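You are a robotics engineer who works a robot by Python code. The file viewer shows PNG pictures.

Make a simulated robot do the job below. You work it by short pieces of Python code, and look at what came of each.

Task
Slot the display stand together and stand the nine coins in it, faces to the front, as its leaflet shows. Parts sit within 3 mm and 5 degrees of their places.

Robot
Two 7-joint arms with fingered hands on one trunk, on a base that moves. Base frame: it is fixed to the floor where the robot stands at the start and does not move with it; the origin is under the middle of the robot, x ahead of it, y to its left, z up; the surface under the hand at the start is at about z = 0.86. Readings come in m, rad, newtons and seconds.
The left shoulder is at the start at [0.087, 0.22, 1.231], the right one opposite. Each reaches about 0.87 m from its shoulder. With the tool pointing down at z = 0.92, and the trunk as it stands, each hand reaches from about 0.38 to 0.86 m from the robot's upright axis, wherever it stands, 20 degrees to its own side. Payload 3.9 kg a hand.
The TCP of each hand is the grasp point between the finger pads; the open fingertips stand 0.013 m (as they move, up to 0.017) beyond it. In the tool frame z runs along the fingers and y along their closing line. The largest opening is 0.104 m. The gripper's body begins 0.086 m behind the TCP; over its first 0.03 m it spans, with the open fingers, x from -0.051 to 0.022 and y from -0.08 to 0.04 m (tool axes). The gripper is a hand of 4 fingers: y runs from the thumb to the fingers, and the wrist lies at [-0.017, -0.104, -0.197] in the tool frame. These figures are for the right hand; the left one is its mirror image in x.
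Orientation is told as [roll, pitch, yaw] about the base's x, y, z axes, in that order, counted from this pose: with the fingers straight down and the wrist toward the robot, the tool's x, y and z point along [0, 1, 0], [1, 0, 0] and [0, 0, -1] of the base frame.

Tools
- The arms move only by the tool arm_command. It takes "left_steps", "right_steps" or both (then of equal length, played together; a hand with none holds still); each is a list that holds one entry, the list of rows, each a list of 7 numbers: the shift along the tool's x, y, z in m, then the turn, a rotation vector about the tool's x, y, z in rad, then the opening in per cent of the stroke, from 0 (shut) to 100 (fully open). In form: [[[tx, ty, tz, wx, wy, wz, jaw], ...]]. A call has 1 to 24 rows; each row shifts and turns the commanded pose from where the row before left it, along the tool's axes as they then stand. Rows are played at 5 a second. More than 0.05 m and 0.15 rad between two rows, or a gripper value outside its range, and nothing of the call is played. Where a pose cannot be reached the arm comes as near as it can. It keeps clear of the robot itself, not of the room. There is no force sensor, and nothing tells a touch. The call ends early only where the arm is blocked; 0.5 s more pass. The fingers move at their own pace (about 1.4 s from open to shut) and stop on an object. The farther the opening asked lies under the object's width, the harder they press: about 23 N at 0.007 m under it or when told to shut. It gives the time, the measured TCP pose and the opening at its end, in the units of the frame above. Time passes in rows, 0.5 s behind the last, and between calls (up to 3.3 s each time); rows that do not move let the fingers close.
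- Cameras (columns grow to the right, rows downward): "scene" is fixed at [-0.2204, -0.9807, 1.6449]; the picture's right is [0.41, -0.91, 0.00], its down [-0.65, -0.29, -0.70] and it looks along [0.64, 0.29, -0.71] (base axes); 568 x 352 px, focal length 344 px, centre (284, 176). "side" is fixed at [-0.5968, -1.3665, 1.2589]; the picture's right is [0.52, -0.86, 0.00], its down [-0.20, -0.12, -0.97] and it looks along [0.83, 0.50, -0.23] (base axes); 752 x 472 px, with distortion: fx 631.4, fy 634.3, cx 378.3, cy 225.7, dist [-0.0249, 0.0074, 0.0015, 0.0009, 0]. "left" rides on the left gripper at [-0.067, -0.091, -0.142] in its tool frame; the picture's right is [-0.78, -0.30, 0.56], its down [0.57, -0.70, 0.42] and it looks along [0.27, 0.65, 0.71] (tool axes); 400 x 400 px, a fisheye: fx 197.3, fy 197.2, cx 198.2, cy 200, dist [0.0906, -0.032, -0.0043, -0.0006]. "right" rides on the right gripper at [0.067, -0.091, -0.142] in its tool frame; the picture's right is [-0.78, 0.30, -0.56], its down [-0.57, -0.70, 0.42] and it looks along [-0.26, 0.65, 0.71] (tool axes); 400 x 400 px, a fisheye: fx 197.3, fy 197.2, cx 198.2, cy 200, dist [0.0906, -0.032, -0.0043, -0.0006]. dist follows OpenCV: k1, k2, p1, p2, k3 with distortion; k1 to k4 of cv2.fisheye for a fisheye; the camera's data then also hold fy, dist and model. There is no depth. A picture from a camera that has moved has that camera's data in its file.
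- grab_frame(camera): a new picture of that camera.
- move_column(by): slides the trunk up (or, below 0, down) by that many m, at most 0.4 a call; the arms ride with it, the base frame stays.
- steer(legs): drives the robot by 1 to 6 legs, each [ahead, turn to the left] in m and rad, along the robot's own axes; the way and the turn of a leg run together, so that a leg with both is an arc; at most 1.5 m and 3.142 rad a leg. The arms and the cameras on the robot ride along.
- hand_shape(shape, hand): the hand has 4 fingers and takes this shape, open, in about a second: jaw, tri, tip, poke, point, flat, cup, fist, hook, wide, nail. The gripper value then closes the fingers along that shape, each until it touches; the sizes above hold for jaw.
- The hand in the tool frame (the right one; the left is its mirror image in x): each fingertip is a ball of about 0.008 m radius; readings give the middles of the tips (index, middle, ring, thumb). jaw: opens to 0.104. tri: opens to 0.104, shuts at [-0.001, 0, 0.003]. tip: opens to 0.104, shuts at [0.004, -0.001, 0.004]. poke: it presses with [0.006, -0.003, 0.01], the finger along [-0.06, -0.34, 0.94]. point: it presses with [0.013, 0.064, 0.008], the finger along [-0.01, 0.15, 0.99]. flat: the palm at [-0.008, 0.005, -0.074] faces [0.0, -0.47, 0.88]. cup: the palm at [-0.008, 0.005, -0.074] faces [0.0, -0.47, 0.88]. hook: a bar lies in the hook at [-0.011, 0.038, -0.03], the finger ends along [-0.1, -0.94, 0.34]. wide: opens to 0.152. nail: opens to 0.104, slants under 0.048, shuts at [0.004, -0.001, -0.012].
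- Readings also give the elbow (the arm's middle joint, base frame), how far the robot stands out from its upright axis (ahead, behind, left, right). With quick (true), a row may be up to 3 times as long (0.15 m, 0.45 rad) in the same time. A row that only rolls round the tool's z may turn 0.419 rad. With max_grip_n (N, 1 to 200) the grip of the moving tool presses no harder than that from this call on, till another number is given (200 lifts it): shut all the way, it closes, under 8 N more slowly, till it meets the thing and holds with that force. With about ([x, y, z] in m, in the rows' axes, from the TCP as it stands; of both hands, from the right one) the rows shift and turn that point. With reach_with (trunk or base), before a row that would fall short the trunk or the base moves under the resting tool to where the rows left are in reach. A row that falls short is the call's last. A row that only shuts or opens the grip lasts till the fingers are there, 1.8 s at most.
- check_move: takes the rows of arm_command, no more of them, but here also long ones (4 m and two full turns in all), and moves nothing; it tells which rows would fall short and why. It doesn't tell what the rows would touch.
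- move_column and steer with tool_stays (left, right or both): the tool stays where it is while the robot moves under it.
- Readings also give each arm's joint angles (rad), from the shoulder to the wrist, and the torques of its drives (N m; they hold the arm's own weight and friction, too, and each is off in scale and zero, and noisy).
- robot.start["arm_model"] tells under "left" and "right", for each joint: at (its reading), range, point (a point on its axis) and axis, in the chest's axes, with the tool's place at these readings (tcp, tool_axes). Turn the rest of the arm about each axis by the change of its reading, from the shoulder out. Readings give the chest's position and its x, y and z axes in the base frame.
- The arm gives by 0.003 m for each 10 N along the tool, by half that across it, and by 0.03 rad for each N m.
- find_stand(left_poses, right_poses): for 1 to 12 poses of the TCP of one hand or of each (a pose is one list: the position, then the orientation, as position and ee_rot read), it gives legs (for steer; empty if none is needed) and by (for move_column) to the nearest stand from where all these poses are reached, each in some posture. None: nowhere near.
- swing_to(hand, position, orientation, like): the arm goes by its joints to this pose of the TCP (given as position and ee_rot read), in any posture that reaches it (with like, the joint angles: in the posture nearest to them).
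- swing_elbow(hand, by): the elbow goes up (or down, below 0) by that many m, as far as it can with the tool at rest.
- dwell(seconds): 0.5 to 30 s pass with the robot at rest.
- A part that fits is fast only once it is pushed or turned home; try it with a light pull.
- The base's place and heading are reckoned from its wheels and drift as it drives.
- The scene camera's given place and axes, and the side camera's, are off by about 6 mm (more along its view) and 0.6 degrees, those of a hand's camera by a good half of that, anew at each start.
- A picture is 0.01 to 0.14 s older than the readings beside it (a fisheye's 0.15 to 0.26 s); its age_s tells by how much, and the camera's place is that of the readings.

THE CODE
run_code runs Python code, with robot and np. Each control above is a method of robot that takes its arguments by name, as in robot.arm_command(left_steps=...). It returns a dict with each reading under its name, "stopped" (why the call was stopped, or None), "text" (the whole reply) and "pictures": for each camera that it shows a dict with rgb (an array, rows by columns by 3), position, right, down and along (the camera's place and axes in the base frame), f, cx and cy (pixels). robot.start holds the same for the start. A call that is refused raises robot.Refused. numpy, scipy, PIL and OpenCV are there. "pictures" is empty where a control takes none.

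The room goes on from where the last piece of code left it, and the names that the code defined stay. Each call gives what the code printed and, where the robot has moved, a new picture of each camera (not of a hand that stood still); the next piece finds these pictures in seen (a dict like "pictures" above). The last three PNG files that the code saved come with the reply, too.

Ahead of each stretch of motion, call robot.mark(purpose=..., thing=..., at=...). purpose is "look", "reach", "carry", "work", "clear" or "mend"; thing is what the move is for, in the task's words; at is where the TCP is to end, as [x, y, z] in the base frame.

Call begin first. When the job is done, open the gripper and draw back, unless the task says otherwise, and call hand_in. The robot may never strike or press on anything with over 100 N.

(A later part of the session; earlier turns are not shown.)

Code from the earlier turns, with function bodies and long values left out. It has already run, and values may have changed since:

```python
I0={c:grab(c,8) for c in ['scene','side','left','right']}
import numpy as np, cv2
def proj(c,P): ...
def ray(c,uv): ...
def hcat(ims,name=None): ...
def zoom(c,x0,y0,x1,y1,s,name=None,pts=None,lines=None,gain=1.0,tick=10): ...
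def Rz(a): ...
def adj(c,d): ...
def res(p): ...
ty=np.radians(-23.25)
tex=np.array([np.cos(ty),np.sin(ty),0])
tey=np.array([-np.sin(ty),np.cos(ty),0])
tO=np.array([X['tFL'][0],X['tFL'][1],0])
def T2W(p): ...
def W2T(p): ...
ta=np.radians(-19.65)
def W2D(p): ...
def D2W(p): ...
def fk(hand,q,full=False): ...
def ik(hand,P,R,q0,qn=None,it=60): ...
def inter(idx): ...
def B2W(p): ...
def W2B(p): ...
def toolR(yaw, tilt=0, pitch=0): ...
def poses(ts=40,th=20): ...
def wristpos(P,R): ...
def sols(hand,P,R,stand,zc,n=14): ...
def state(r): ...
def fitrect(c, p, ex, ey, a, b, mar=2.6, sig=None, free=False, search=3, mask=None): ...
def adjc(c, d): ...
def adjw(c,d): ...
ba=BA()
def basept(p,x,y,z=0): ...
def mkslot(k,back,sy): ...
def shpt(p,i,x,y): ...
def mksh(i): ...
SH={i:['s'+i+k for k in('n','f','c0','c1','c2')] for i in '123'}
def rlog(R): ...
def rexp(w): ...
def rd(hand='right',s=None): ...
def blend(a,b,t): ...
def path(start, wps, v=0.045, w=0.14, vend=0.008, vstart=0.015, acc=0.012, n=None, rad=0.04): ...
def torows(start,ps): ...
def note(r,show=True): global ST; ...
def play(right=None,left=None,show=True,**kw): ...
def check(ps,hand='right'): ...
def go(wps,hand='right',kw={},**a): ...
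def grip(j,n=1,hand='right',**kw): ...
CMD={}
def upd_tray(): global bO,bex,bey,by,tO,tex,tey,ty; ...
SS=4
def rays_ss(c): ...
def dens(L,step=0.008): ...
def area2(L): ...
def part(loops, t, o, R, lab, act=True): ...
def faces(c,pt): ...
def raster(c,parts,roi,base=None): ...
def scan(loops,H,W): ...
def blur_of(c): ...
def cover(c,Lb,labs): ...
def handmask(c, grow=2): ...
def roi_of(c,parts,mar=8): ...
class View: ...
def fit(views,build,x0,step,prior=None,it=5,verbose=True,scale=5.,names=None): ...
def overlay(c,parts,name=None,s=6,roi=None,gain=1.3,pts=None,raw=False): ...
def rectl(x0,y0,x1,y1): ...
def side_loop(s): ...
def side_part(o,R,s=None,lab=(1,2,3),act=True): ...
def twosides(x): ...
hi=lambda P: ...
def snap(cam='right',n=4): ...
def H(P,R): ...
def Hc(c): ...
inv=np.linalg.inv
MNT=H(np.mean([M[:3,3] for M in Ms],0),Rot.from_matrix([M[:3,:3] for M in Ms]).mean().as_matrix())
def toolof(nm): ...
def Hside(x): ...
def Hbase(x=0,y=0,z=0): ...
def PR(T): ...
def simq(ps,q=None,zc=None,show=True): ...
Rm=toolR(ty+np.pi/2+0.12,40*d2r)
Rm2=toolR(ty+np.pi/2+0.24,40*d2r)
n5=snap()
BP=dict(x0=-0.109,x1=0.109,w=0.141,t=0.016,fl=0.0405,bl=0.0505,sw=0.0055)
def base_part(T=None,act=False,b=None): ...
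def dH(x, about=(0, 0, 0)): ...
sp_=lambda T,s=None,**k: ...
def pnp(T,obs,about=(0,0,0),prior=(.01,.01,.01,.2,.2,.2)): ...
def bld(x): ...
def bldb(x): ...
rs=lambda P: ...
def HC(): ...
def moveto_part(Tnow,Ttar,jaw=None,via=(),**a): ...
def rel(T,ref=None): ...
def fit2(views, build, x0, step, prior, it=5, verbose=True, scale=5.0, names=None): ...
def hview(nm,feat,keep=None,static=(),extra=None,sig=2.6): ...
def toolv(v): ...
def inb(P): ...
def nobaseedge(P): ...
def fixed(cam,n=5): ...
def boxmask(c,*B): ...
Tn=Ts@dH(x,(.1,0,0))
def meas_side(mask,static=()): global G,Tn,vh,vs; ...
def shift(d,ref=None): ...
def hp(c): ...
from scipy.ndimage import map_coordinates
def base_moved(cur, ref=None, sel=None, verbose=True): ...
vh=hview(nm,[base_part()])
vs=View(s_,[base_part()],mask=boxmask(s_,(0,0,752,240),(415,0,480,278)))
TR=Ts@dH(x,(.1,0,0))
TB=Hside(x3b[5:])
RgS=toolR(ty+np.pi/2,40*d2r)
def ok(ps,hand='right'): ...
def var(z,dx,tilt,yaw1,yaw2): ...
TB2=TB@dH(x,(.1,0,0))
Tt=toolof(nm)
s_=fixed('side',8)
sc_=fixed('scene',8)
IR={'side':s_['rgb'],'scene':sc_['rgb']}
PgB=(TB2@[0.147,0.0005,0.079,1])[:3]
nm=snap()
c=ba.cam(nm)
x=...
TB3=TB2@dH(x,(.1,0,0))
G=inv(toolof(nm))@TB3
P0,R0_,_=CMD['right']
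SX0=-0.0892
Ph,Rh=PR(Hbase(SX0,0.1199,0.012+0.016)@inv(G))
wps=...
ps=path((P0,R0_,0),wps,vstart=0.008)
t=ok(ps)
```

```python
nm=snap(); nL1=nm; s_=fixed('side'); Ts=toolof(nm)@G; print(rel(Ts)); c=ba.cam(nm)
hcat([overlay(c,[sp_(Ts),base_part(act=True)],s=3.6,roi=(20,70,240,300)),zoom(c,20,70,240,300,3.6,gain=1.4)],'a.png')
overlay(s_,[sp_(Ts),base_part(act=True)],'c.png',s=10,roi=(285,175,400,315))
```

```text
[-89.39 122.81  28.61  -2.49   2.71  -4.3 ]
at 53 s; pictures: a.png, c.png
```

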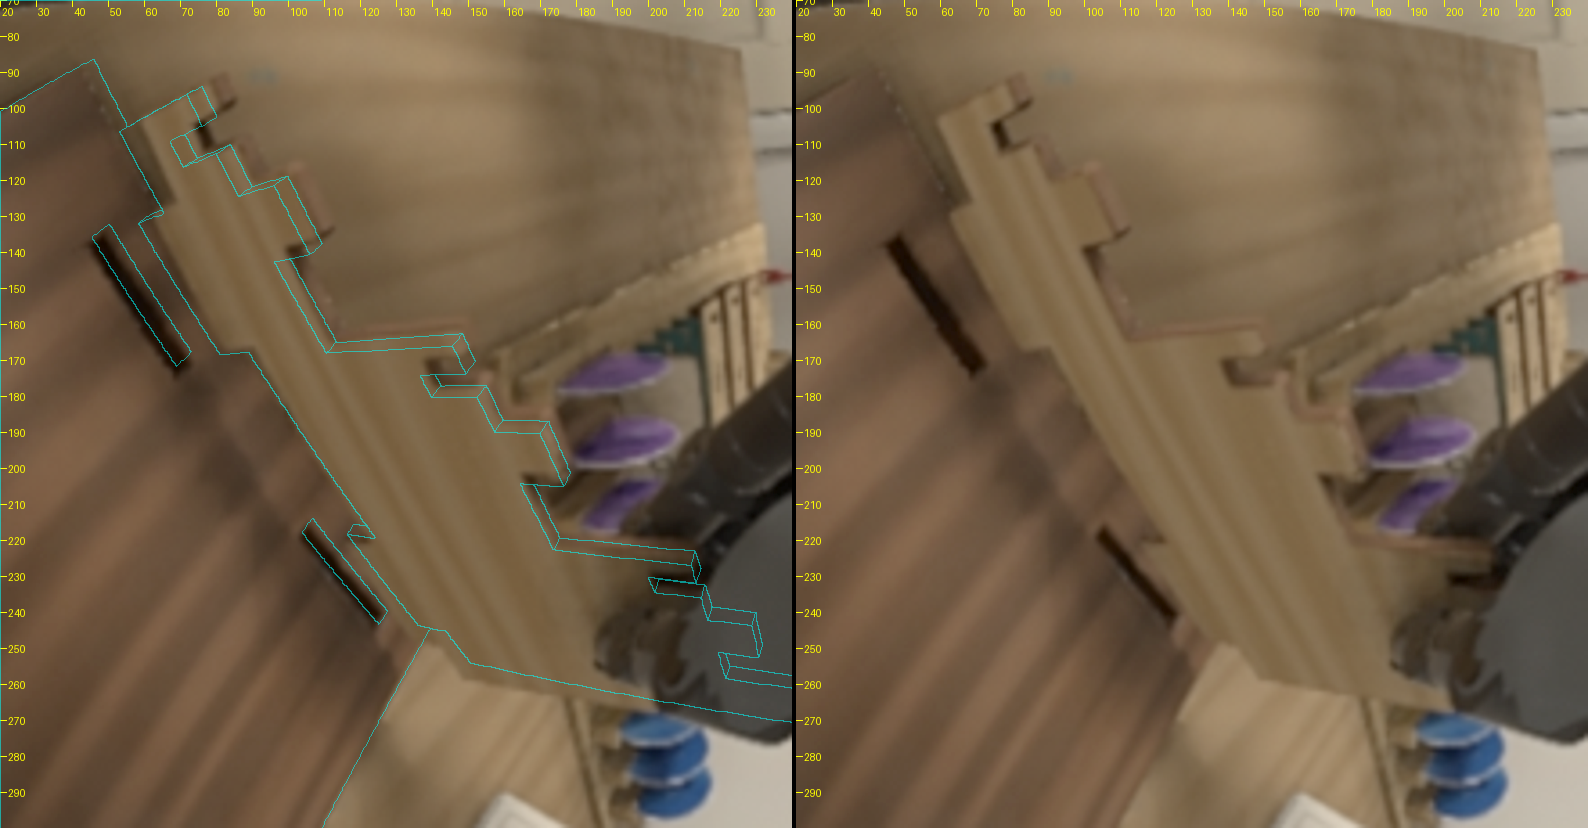

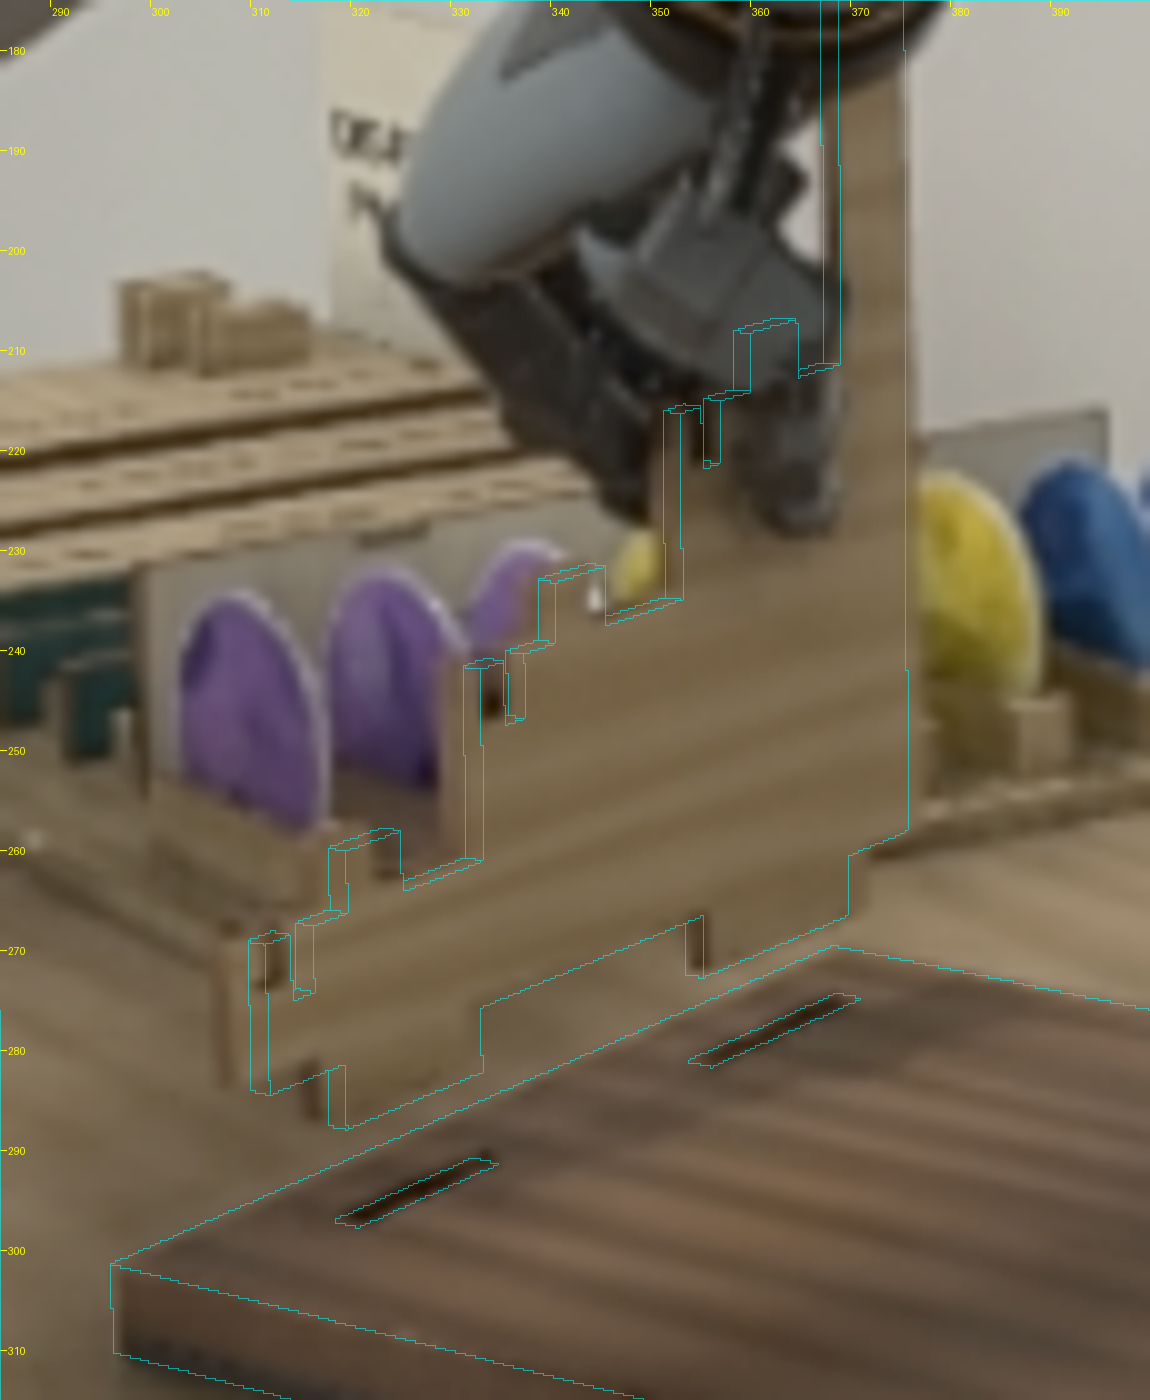

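```python
c=ba.cam(nm)
for k in ['FL','BL']:
    f=fitrect(c,ba.pt(k),*ba.fn[k][2](ba.p),free=True,search=3); print(k,np.round(f['t'][:3],2),np.round(f['t'][3:]*ba.fn[k][2](ba.p)[2:]*1e3,1),round(f['contrast'],2),round(f['rms'],3),np.round(np.array(f['px'])*1e3,1))
ba.rect(nm,['FL','BL'],search=3); ba.solve(); ba.show('right','n_'+nm,'base','span','slotx'); upd_tray()
BP.update(x0=-0.108,x1=0.108,w=0.1395,fl=0.041,bl=0.051)
s_=dict(ba.cam('side'),rgb=s_['rgb'])
Ts=toolof(nm)@G@dH([0,0,0,-0.01,0.01,-0.05],(.146,0,.079))
def fit_side(nm,s_,Ts,mask,roi,static=(),pr=[.003]*3+[.03]*3):
    global vh,vs,Tn,G
    vh=hview(nm,[base_part()],keep=nobaseedge,static=static); vs=View(s_,[base_part()]+list(static),mask=boxmask(s_,*mask))
    x,sd=fit2([vh,vs],lambda x:[sp_(Ts@dH(x,(.1,0,0)))],np.zeros(6),[.0004]*3+[.003]*3,pr,it=8)
    Tn=Ts@dH(x,(.1,0,0)); print('fit',rel(Tn),'tab ends',np.round(inb(np.array([(Tn@[a,0,-.012,1])[:3] for a in(.0204,.1738)]))*1e3,1).tolist())
    G=inv(toolv(vh))@Tn
    hcat([overlay(vh.c,[sp_(Tn),base_part(act=True)],s=4.4,roi=roi),zoom(vh.c,*roi,4.4,gain=1.4)],'a.png')
    overlay(s_,[sp_(Tn),base_part(act=True)],'c.png',s=8,roi=(285,195,400,315))
fit_side(nm,s_,Ts,[(0,0,752,185),(320,185,371,230)],(35,80,215,275))
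```

```text
FL [ 2.03 -2.16  0.9 ] [42.   6.1] 0.86 0.103 [1. 1.]
BL [-0.06 -1.95  0.99] [48.   5.7] 0.78 0.091 [1.6 1.4]
r13 FL(1.8,-2.2) BL:x
chi 0.45 {'scene': 0.45, 'side': 0.37, 'r0': 0.68, 'l0': 0.37, 'r1': 0.46, 'l1': 0.4, 'r2': 0.35, 'l2': 0.4, 'r3': 0.5, 'r5': 0.42, 'r11': 0.57, 'r13': 0.6}
right [ 0.1 -1.5 -4.   2.5 -1.6 -3.4] +- [1.3 0.8 1.6 1.4 1.6 1.3]
n_r13 [ 0.3 -0.8  0.   1.9  0.7  1.7] +- [0.4 0.4 0.5 1.9 1.8 1.9]
base [ 316.1 -855.1  879.9  -53.1] +- [1.  1.  1.7 1.8]
span [239.7] +- [0.3]
slotx [110.1] +- [0.5]
it 7 rms [2.7, 3.7] 1.90(0.14) -1.38(0.11) -0.45(0.14) -16.07(1.13) -15.88(1.27) -18.26(0.92)
   cam [-0.3  0.7  0.4  2.2  1.7  3.1]
fit [-89.94 130.6   28.87 -27.09  -1.62 -71.25] tab ends [[-69.6, 128.8, 16.9], [83.4, 117.9, 17.3]]
at 53 s; pictures: a.png, c.png
```

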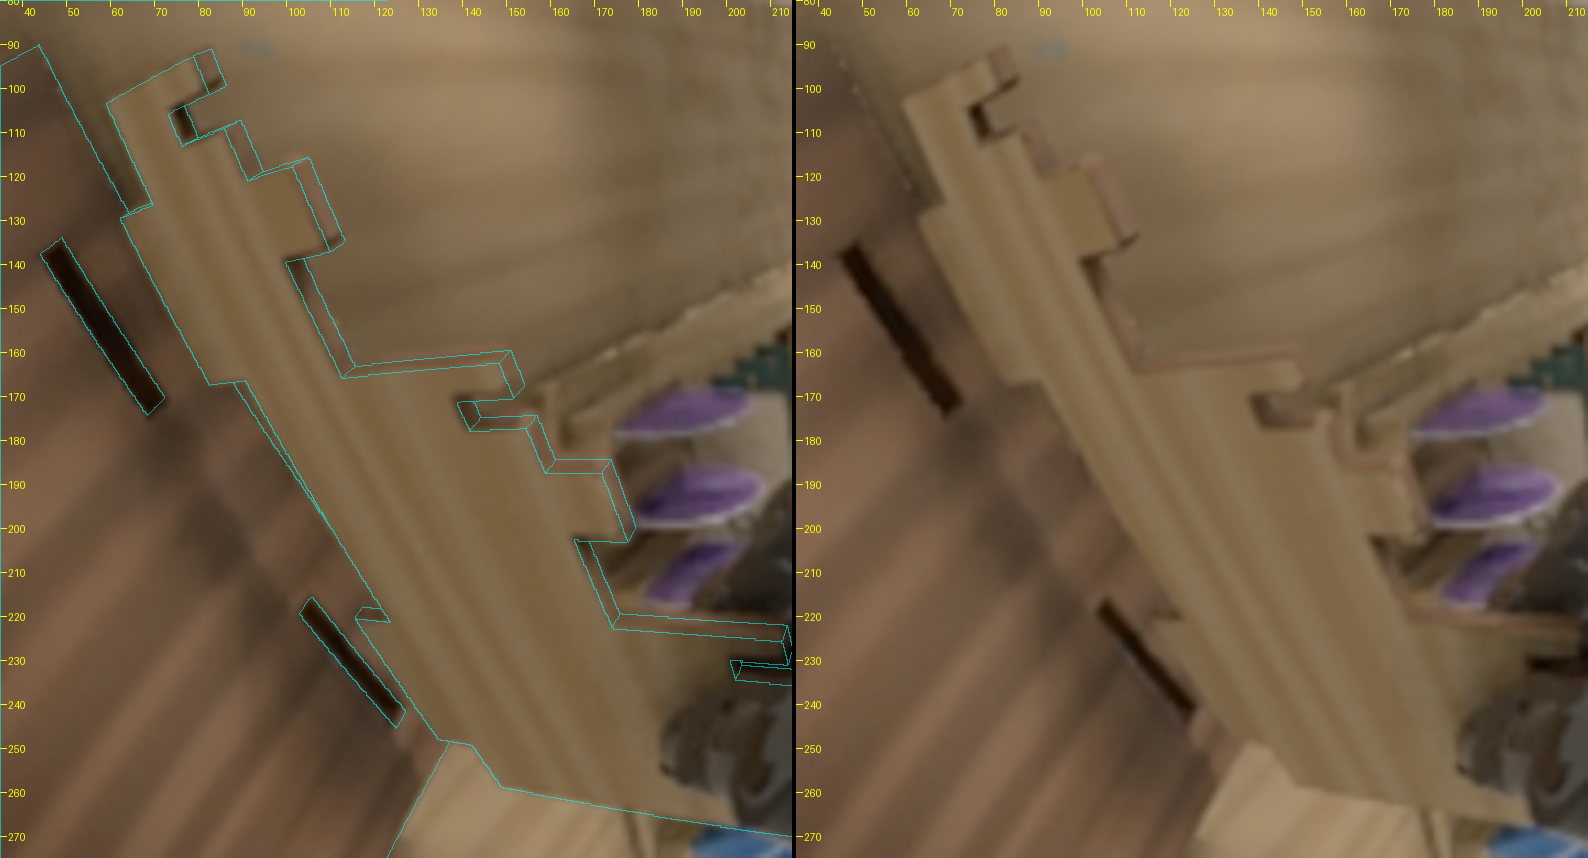

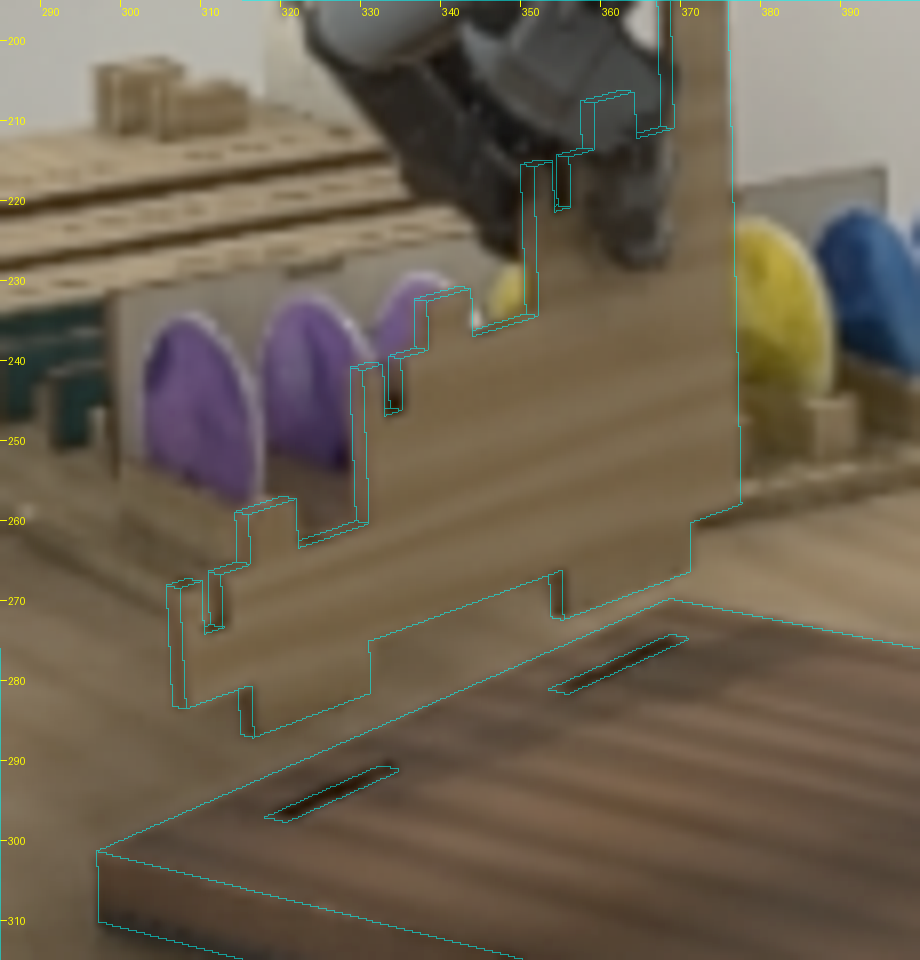

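```python
BP.update(fl=0.042,bl=0.052)
s0=dict(ba.cam('side'),rgb=IR['side']); c0=dict(ba.cam('scene'),rgb=IR['scene']); T0=Hbase(-0.089,-0.1198,0)
x,sd=fit2([View(s0,[base_part()]),View(c0,[base_part()])],lambda x:[sp_(T0@dH(x,(.1,0,0)))],np.zeros(6),[.0004]*3+[.003]*3,[.003,.003,.0005,.01,.002,.02]); TR=T0@dH(x,(.1,0,0)); print(rel(TR))
SX0=-0.0898
ps=moveto_part(Tn,Hbase(SX0,0.1199,0.0165),v=0.012,w=0.04,vstart=0.006,vend=0.003); print(len(ps),ok(ps))
play(right=ps)
nm=snap(); s_=fixed('side'); Ts=toolof(nm)@G; print('pred',rel(Ts))
fit_side(nm,s_,Ts,[(0,0,752,192),(320,185,371,237)],(35,80,215,275))
```

```text
it 2 rms [4.3, 6.6] 0.14(0.19) 0.20(0.10) 0.09(0.14) 2.14(0.89) -0.68(1.23) 3.53(1.02)
[ -88.86 -119.96    0.02    2.14   -0.68    3.53]
3 every row is in reach
right t 53.9 pos [ 0.3791 -0.7391  0.9756] rpy [-0.69, -0.014, 1.583] w 0.0012 | off mm [0.6 1.5 1.5] mrad [-3.4  3.2 -2. ]
   q [-0.742, 0.606, 1.005, 2.159, 1.901, -1.532, -1.963] elbow [-0.0347, -0.6803, 1.0611] chest 1.2213 tau [-2.7, 9.91, 9.47, 3.36, 0.1, 0.43, 0.2]
   tips [[0.0075, 0.0073, 0.0043], [-0.0112, 0.007, 0.0024], [-0.0295, -0.0039, -0.0639], [-0.0002, -0.0081, 0.0021]]
pred [-89.42 118.23  18.3   -5.7   -0.97  -0.05]
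it 8 rms [2.8, 3.7] 1.05(0.16) 0.21(0.13) -1.29(0.15) 2.92(1.19) -4.60(1.23) -3.05(0.99)
   cam [-0.3  0.8  0.5 -0.3  3.9 -0.4]
fit [-88.37 118.74  16.55  -2.77  -5.58  -3.09] tab ends [[-67.9, 118.6, 4.7], [85.5, 118.2, 5.5]]
at 54 s; pictures: scene, right, side, a.png, c.png
```

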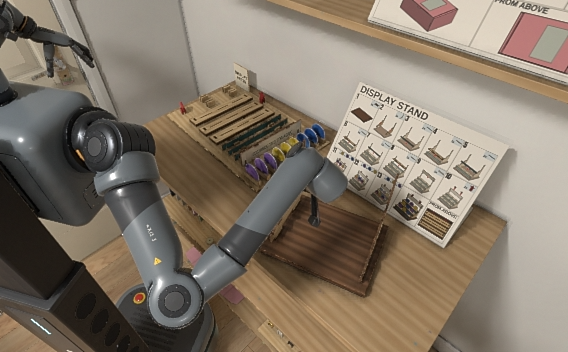

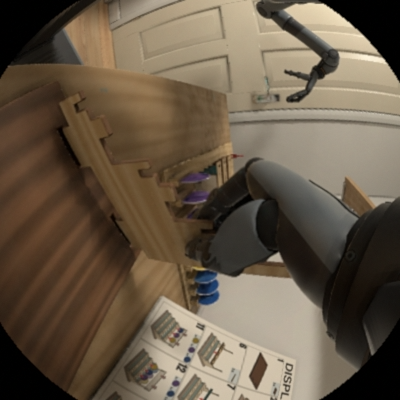

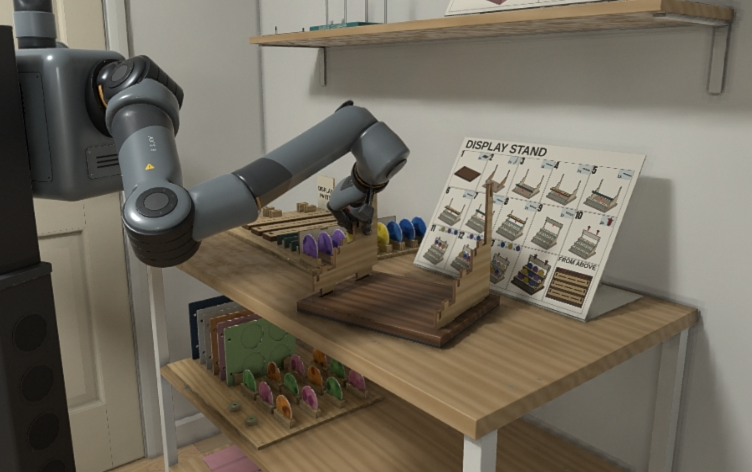

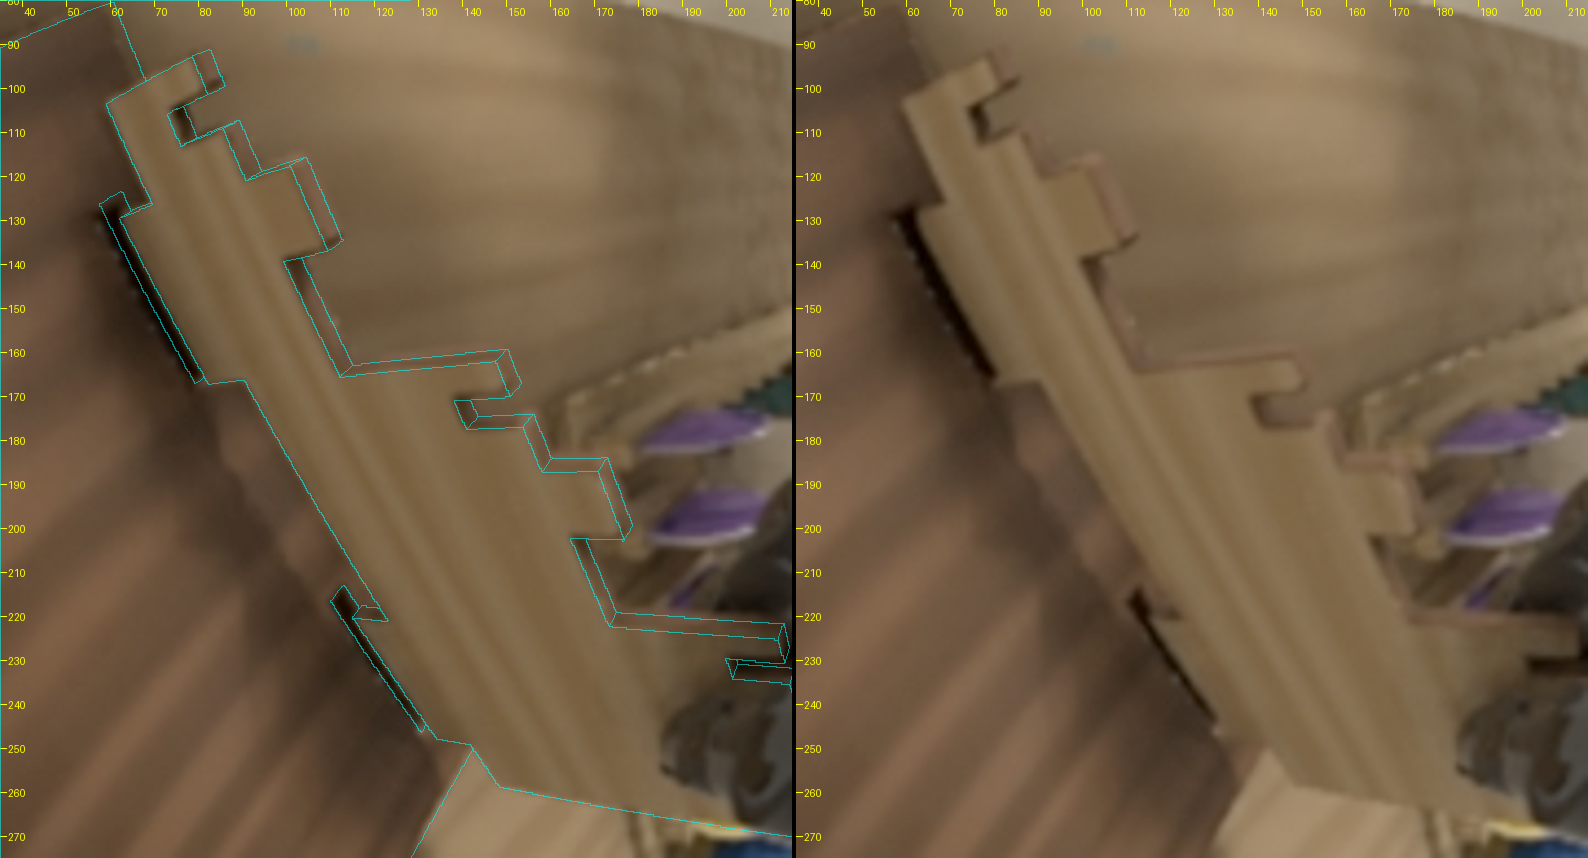

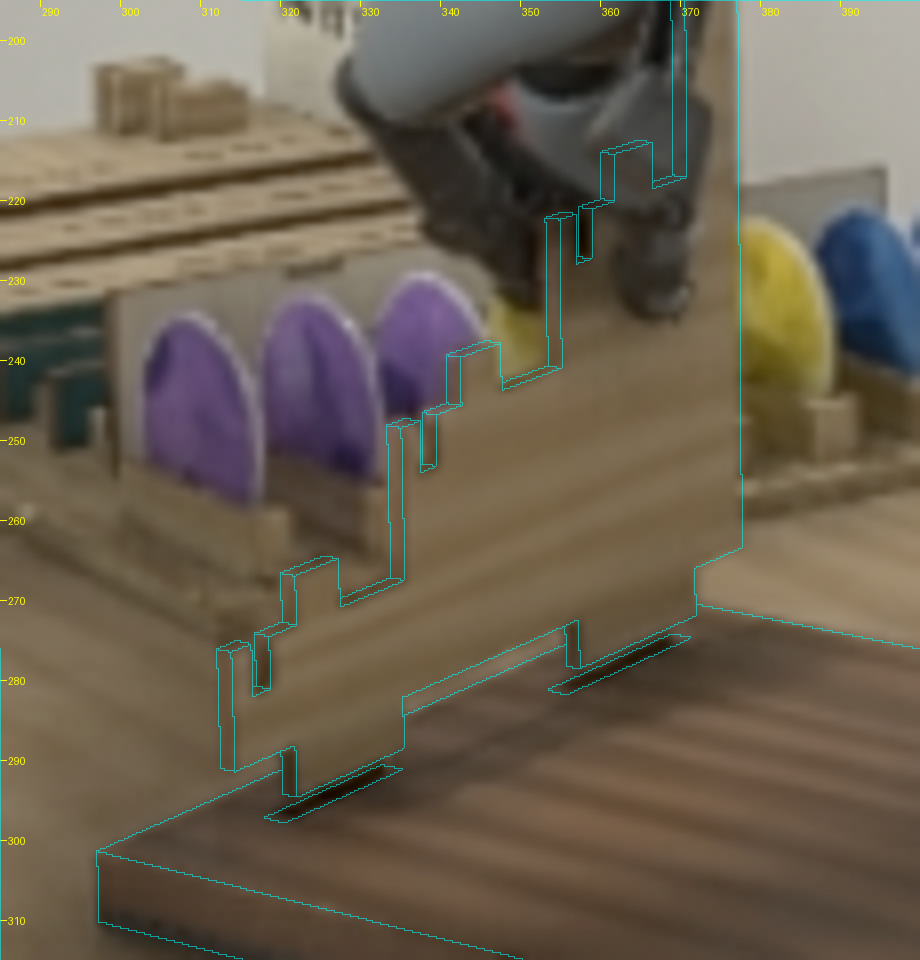

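```python
ps=moveto_part(Tn,Hbase(SX0,0.1199,0.0135),n=2)
play(right=ps)
nm=snap(); s_=fixed('side'); Ts=toolof(nm)@G; print('pred',rel(Ts))
fit_side(nm,s_,Ts,[(0,0,752,194),(320,185,371,239)],(35,80,215,275))
```

```text
right t 54.8 pos [ 0.3784 -0.7391  0.9716] rpy [-0.687, -0.019, 1.589] w 0.0012 | off mm [0.8 0.1 1.4] mrad [-1.5  0.8  0.9]
   q [-0.74, 0.604, 0.997, 2.152, 1.899, -1.536, -1.97] elbow [-0.0339, -0.6832, 1.0599] chest 1.2213 tau [-3.64, 8.85, 9.39, 3.45, 0.06, 0.54, 0.22]
   tips [[0.0075, 0.0073, 0.0043], [-0.0112, 0.007, 0.0024], [-0.0295, -0.0039, -0.0639], [-0.0002, -0.0081, 0.0021]]
pred [-90.54 118.18  13.09  -1.31  -0.87   3.92]
it 6 rms [2.8, 3.7] -0.50(0.17) -0.36(0.15) 0.15(0.15) 2.11(1.16) -2.12(1.29) 0.67(1.11)
   cam [-0.3  0.  -0.4  2.2 -2.   0.4]
fit [-91.03 117.75  13.03   0.81  -2.99   4.58] tab ends [[-70.6, 117.9, 1.1], [82.8, 118.6, 1.5]]
at 55 s; pictures: scene, right, side, a.png, c.png
```

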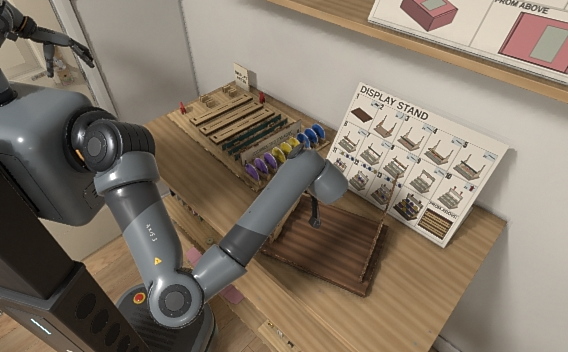

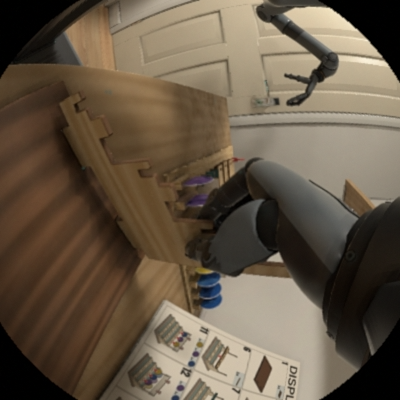

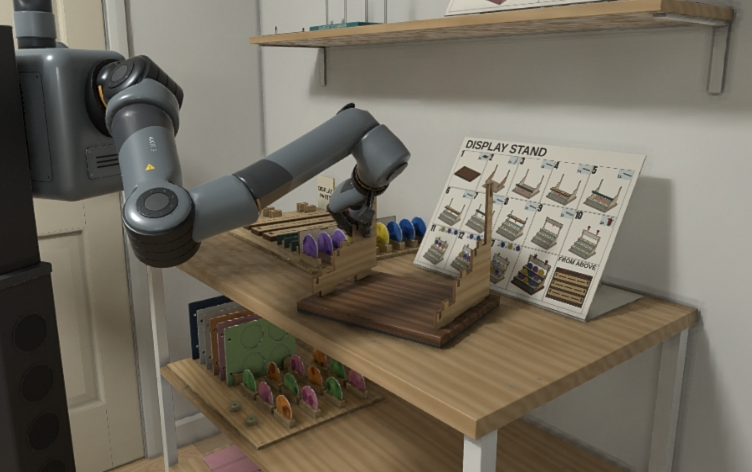

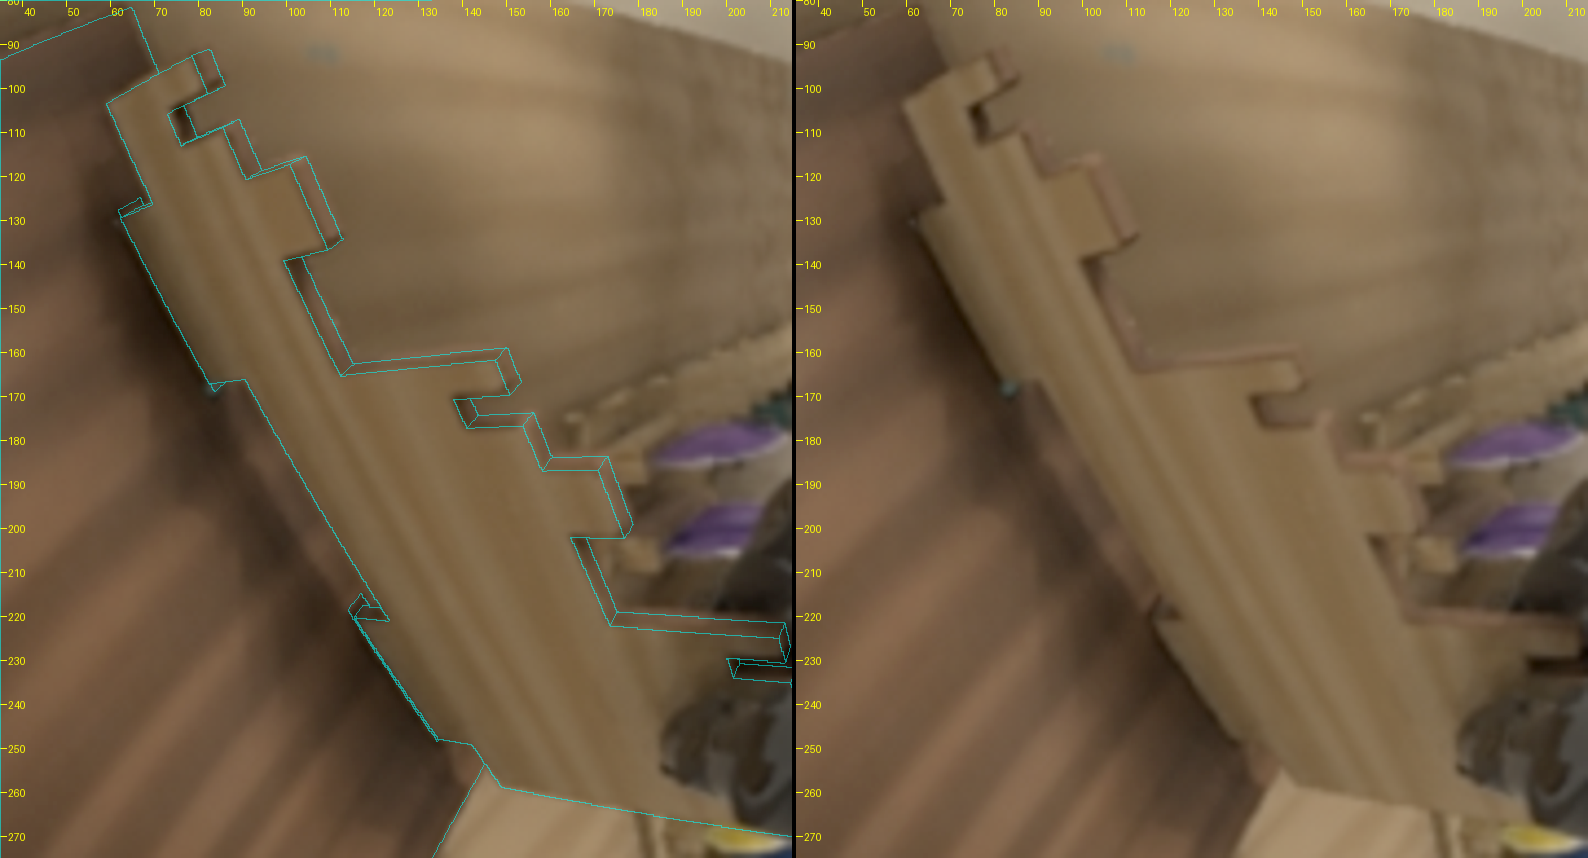

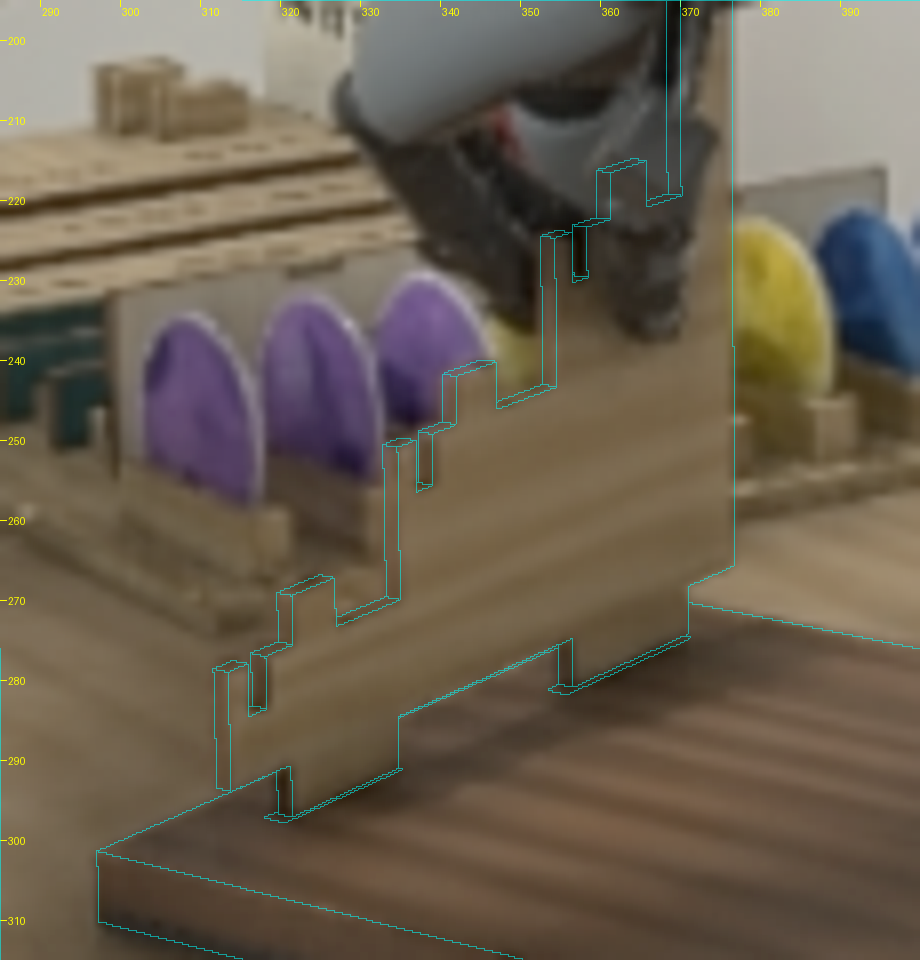

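```python
Rc=CMD['right'][1]
play(right=[(shift([1.0,1.7,0.2]),Rc,0)])
nm=snap(); s_=fixed('side'); Ts=toolof(nm)@G; print('pred',rel(Ts))
fit_side(nm,s_,Ts,[(0,0,752,194),(320,185,371,239)],(35,80,215,275))
```

```text
right t 55.1 pos [ 0.3793 -0.7381  0.9717] rpy [-0.687, -0.019, 1.589] w 0.0012 | off mm [ 0.7 -0.6  1.3] mrad [-1.5  0.8  0.9]
   q [-0.74, 0.604, 0.997, 2.157, 1.897, -1.532, -1.967] elbow [-0.0339, -0.6832, 1.0599] chest 1.2213 tau [-2.49, 9.91, 9.44, 3.35, 0.08, 0.52, 0.2]
   tips [[0.0075, 0.0073, 0.0043], [-0.0112, 0.007, 0.0024], [-0.0295, -0.0039, -0.0639], [-0.0002, -0.0081, 0.0021]]
pred [-89.62 122.21  12.97   2.78  -5.55   1.19]
it 6 rms [2.7, 3.8] 0.86(0.18) -1.95(0.15) -0.34(0.14) -0.24(1.20) -5.35(1.29) -2.85(1.09)
   cam [-0.4  2.1 -0.3  1.9 -1.5 -1. ]
fit [-88.74 120.55  12.1    2.55 -10.89  -1.66] tab ends [[-68.2, 120.5, 0.3], [85.2, 120.3, 2.0]]
at 55 s; pictures: scene, side, a.png, c.png
```

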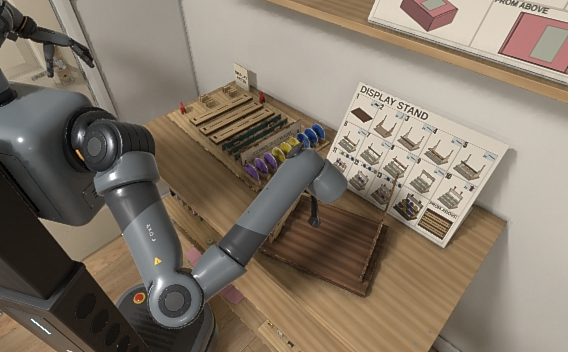

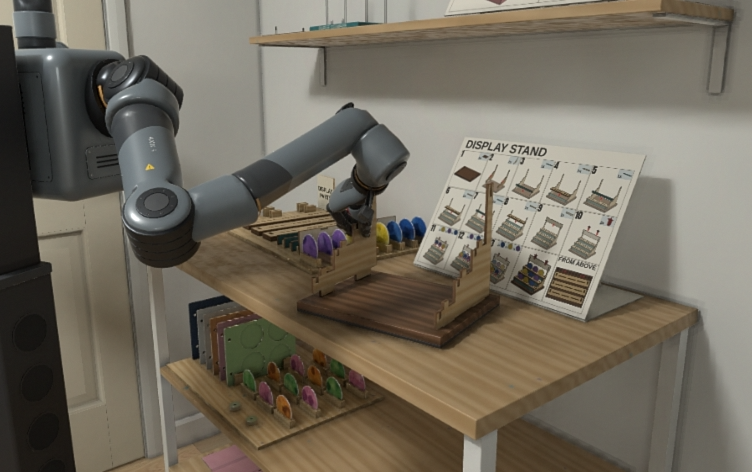

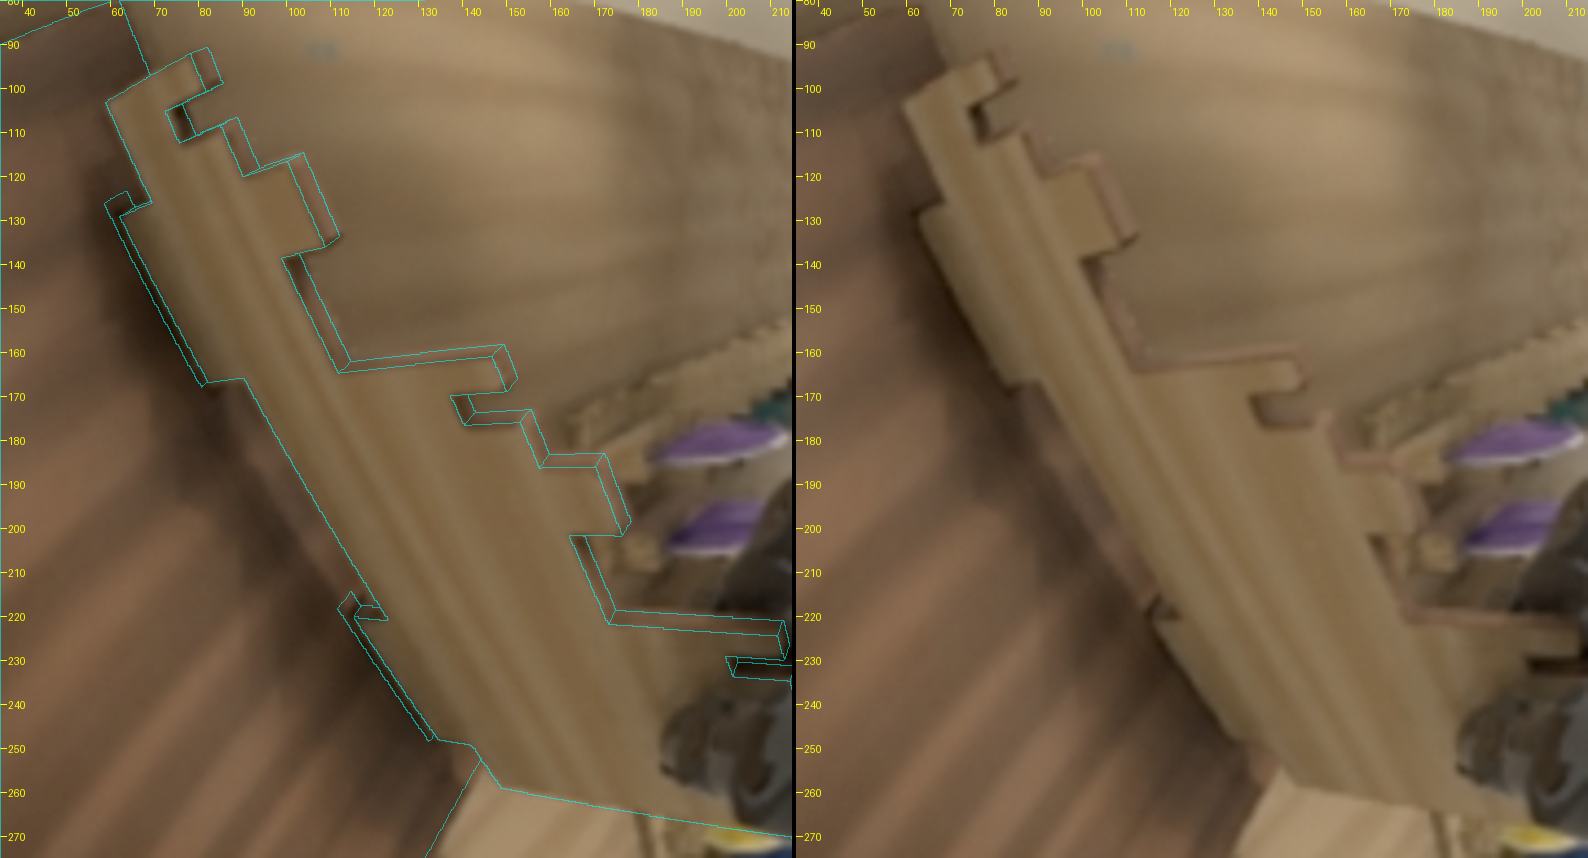

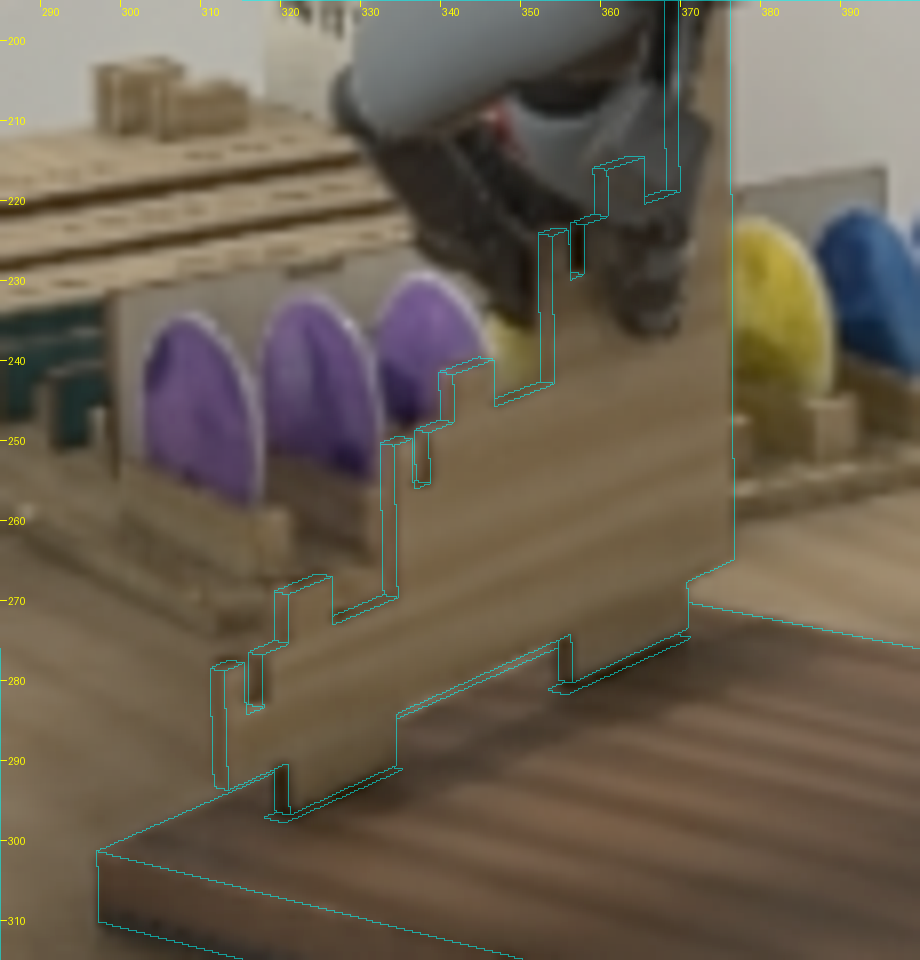

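```python
lib8=r'''
def env_parts():
    L=[ba.pt(k) for k in('lBL','lBR','lTR','lTL')]; ex=L[1]-L[0]+L[2]-L[3]; w=np.linalg.norm(ex)/2; ex/=2*w; ey=L[3]-L[0]+L[2]-L[1]; ey-=ex*(ey@ex); h=np.linalg.norm(ey)/2; ey/=2*h
    leaf=part([rectl(-w/2,-h/2,w/2,h/2)],0.0002,np.mean(L,0),np.array([ex,ey,np.cross(ex,ey)]).T,(7,7,7),False)
    zt=ba.p['base'][2]-0.0195
    table=part([rectl(0.425,-1.03,0.98,0.10)],0.002,[0,0,zt-0.001],Rz(ta),(8,8,8),False)
    tray=part([rectl(-0.01,-0.55,0.345,0.01)],0.09,tO+[0,0,zt+0.045],Rz(ty),(9,9,9),False)
    return [leaf,table,tray]
def track(cA,cB,statA,heldA=(),heldB=(),prior=(.002,.002,.002,.006,.006,.006),verbose=True,maxd=0.6):
    roi=(0,0,400,400); k=np.ones((7,7),np.uint8)
    def rend(c,held):
        Z,Lb,A=raster(c,env_parts()+[dict(p,act=False) for p in statA]+[dict(p,act=True) for p in held],roi); s=np.s_[SS//2::SS,SS//2::SS]
        yy,xx=np.mgrid[:400,:400]
        bad=(A[s]>0)|(Lb[s]==9)|handmask(c,2)|(np.hypot(xx-198,yy-200)>218); bad=cv2.dilate(bad.astype(np.uint8),k)>0
        return Z[s],Lb[s],bad
    ZA,LA,bA=rend(cA,heldA); ZB,LB,bB=rend(cB,heldB); gA=hp(cA); gB=hp(cB)
    Zm=cv2.erode(ZA,np.ones((3,3),np.uint8)); gr=np.hypot(*np.gradient(gA))
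    ok=~bA&(Zm<maxd)&(gr>0.002); ok[:4]=ok[-4:]=False; ok[:,:4]=ok[:,-4:]=False
    ii,jj=np.nonzero(ok); zz=np.where(ZA[ii,jj]-Zm[ii,jj]>0.01,Zm[ii,jj],ZA[ii,jj])
    P=cA['position']+ray(cA,np.c_[jj+.5,ii+.5])*zz[:,None]; v=gA[ii,jj]
    uv=proj(cB,P); u=np.clip(uv.astype(int),0,399); kk=~bB[u[:,1],u[:,0]]&(uv.min(1)>4)&(uv.max(1)<396)&(np.linalg.norm(P-cB['position'],axis=1)<cv2.dilate(ZB,np.ones((3,3),np.uint8))[u[:,1],u[:,0]]+0.008)
    P=P[kk]; ii=ii[kk]; jj=jj[kk]; piv=inv(MNT)[:3,3]; prior=np.array(prior)
    def cam(x): d=x.copy(); d[:3]+=piv-rexp(d[3:])@piv; return adjc(cB,d)
    x=np.zeros(6); st=np.array([.0002]*3+[.0008]*3)
    for sg in(1.6,0):
        a=(cv2.GaussianBlur(gA,(0,0),sg) if sg else gA)[ii,jj]; g=cv2.GaussianBlur(gB,(0,0),sg) if sg else gB
        from scipy.ndimage import spline_filter
        g=spline_filter(g)
        f=lambda x:map_coordinates(g,(proj(cam(x),P)-.5).T[::-1],order=3,prefilter=False)-a
        sc=0.008+0.15*np.abs(a)
        for it in range(10):
            r=f(x); J=np.stack([(f(x+d)-f(x-d))/2 for d in np.diag(st)],1); w=1/(sc**2+r**2)/12
            Hm=J.T@(J*w[:,None])+np.diag((st/prior)**2); dx=-np.linalg.solve(Hm,J.T@(w*r)+(st/prior)**2*x/st); x=x+dx*st*1.3
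            if np.abs(dx).max()<0.03: break
    if verbose: print('track n',len(P),'corr %.2f'%np.corrcoef(a,a+r)[0,1],np.round(x*1e3,2),'+-',np.round(np.sqrt(np.diag(inv(Hm)))*st*1e3,2))
    return cam(x)
def toolc(c):
    d=ba.p['right']; return Hc(c)@inv(MNT@H(d[:3],rexp(d[3:])))
'''
open('lib8.py','w').write(lib8); exec(lib8)
print(list(ba.pics))
stat=[base_part(),sp_(TR)]
# reference: the hover picture, where both slots are seen in full
sA=None
vh=hview(nL1,[base_part()],keep=nobaseedge); Ts=toolof(nL1)@G
x,sd=fit2([vh],lambda x:[sp_(Ts@dH(x,(.1,0,0)))],np.zeros(6),[.0004]*3+[.003]*3,[.003]*3+[.03]*3,it=8)
cA=vh.c; G1=inv(toolc(cA))@Ts@dH(x,(.1,0,0)); print(rel(toolc(cA)@G1))
tabs=lambda Tn:np.round(inb(np.array([(Tn@[a,0,-.012,1])[:3] for a in(.0204,.1738)]))*1e3,1).tolist()
for n in ['r14','r15','r16']:
    cB=track(cA,ba.cam(n),stat,[sp_(toolc(cA)@G1)],[sp_(toolof(n)@G1)]); print(n,rel(toolc(cB)@G1),tabs(toolc(cB)@G1))
```

```text
['scene', 'side', 'r0', 'l0', 'r1', 'l1', 'r2', 'l2', 'r3', 'r4', 'r5', 'r6', 'r7', 'r8', 'r9', 'r10', 'r11', 'r12', 'r13', 'r14', 'r15', 'r16']
it 8 rms [2.7] -0.01(0.16) 0.02(0.16) 0.19(0.24) 1.85(1.64) -7.12(1.77) -2.49(1.35)
   cam [-0.4 -0.3 -0.  -1.   0.4  0.3]
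[-90.71 132.2   26.54 -25.44 -22.93 -83.42]
track n 42039 corr 0.97 [  0.71  -0.06  -1.15 -11.69   0.09   1.38] +- [0.04 0.03 0.06 0.24 0.25 0.15]
r14 [-89.85 120.5   16.96  -1.73 -22.6  -21.95] [[-69.2, 120.0, 5.4], [84.1, 116.7, 8.9]]
track n 40376 corr 0.97 [-1.11 -1.17 -0.44  0.59  0.66  4.59] +- [0.04 0.03 0.06 0.24 0.26 0.15]
r15 [-92.24 119.55  11.51   7.63 -15.21  -4.91] [[-71.7, 119.5, -0.2], [81.7, 118.8, 2.2]]
track n 40256 corr 0.89 [-1.88  0.41 -2.67 -2.29 -2.52  3.36] +- [0.04 0.03 0.06 0.24 0.27 0.15]
r16 [-91.68 120.48  11.83   4.97 -15.17  -8.69] [[-71.1, 120.4, 0.1], [82.3, 119.0, 2.5]]
at 55 s; pictures: none, as the robot has not moved
```

```python
fr=[robot.grab_frame(camera='right')['pictures']['right'] for i in range(4)]
print([f['age_s'] for f in fr],[f['position'] for f in fr], ba.pics['r16'][0]['position'])
nm=snap()
for ref in ['r16']:
    print(np.abs(ba.pics[nm][0]['rgb'].astype(float)-ba.pics[ref][0]['rgb']).mean())
cB=track(cA,ba.cam(nm),stat,[sp_(toolc(cA)@G1)],[sp_(toolof(nm)@G1)]); print(nm,rel(toolc(cB)@G1),tabs(toolc(cB)@G1))
hcat([zoom(ba.cam('r16'),35,80,215,275,4.4,gain=1.4),zoom(ba.cam(nm),35,80,215,275,4.4,gain=1.4)],'a.png')
```

```text
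[0.213, 0.213, 0.213, 0.213] [array([ 0.2382, -0.8297,  1.0368]), array([ 0.2382, -0.8297,  1.0368]), array([ 0.2382, -0.8297,  1.0368]), array([ 0.2382, -0.8297,  1.0368])] [ 0.2382 -0.8297  1.0368]
0.70881875
track n 40281 corr 0.89 [-1.87  0.41 -2.65 -2.36 -2.51  3.38] +- [0.04 0.03 0.06 0.24 0.27 0.15]
r17 [-91.67 120.51  11.82   4.97 -15.18  -8.76] [[-71.1, 120.4, 0.1], [82.3, 119.0, 2.5]]
at 55 s; pictures: a.png
```

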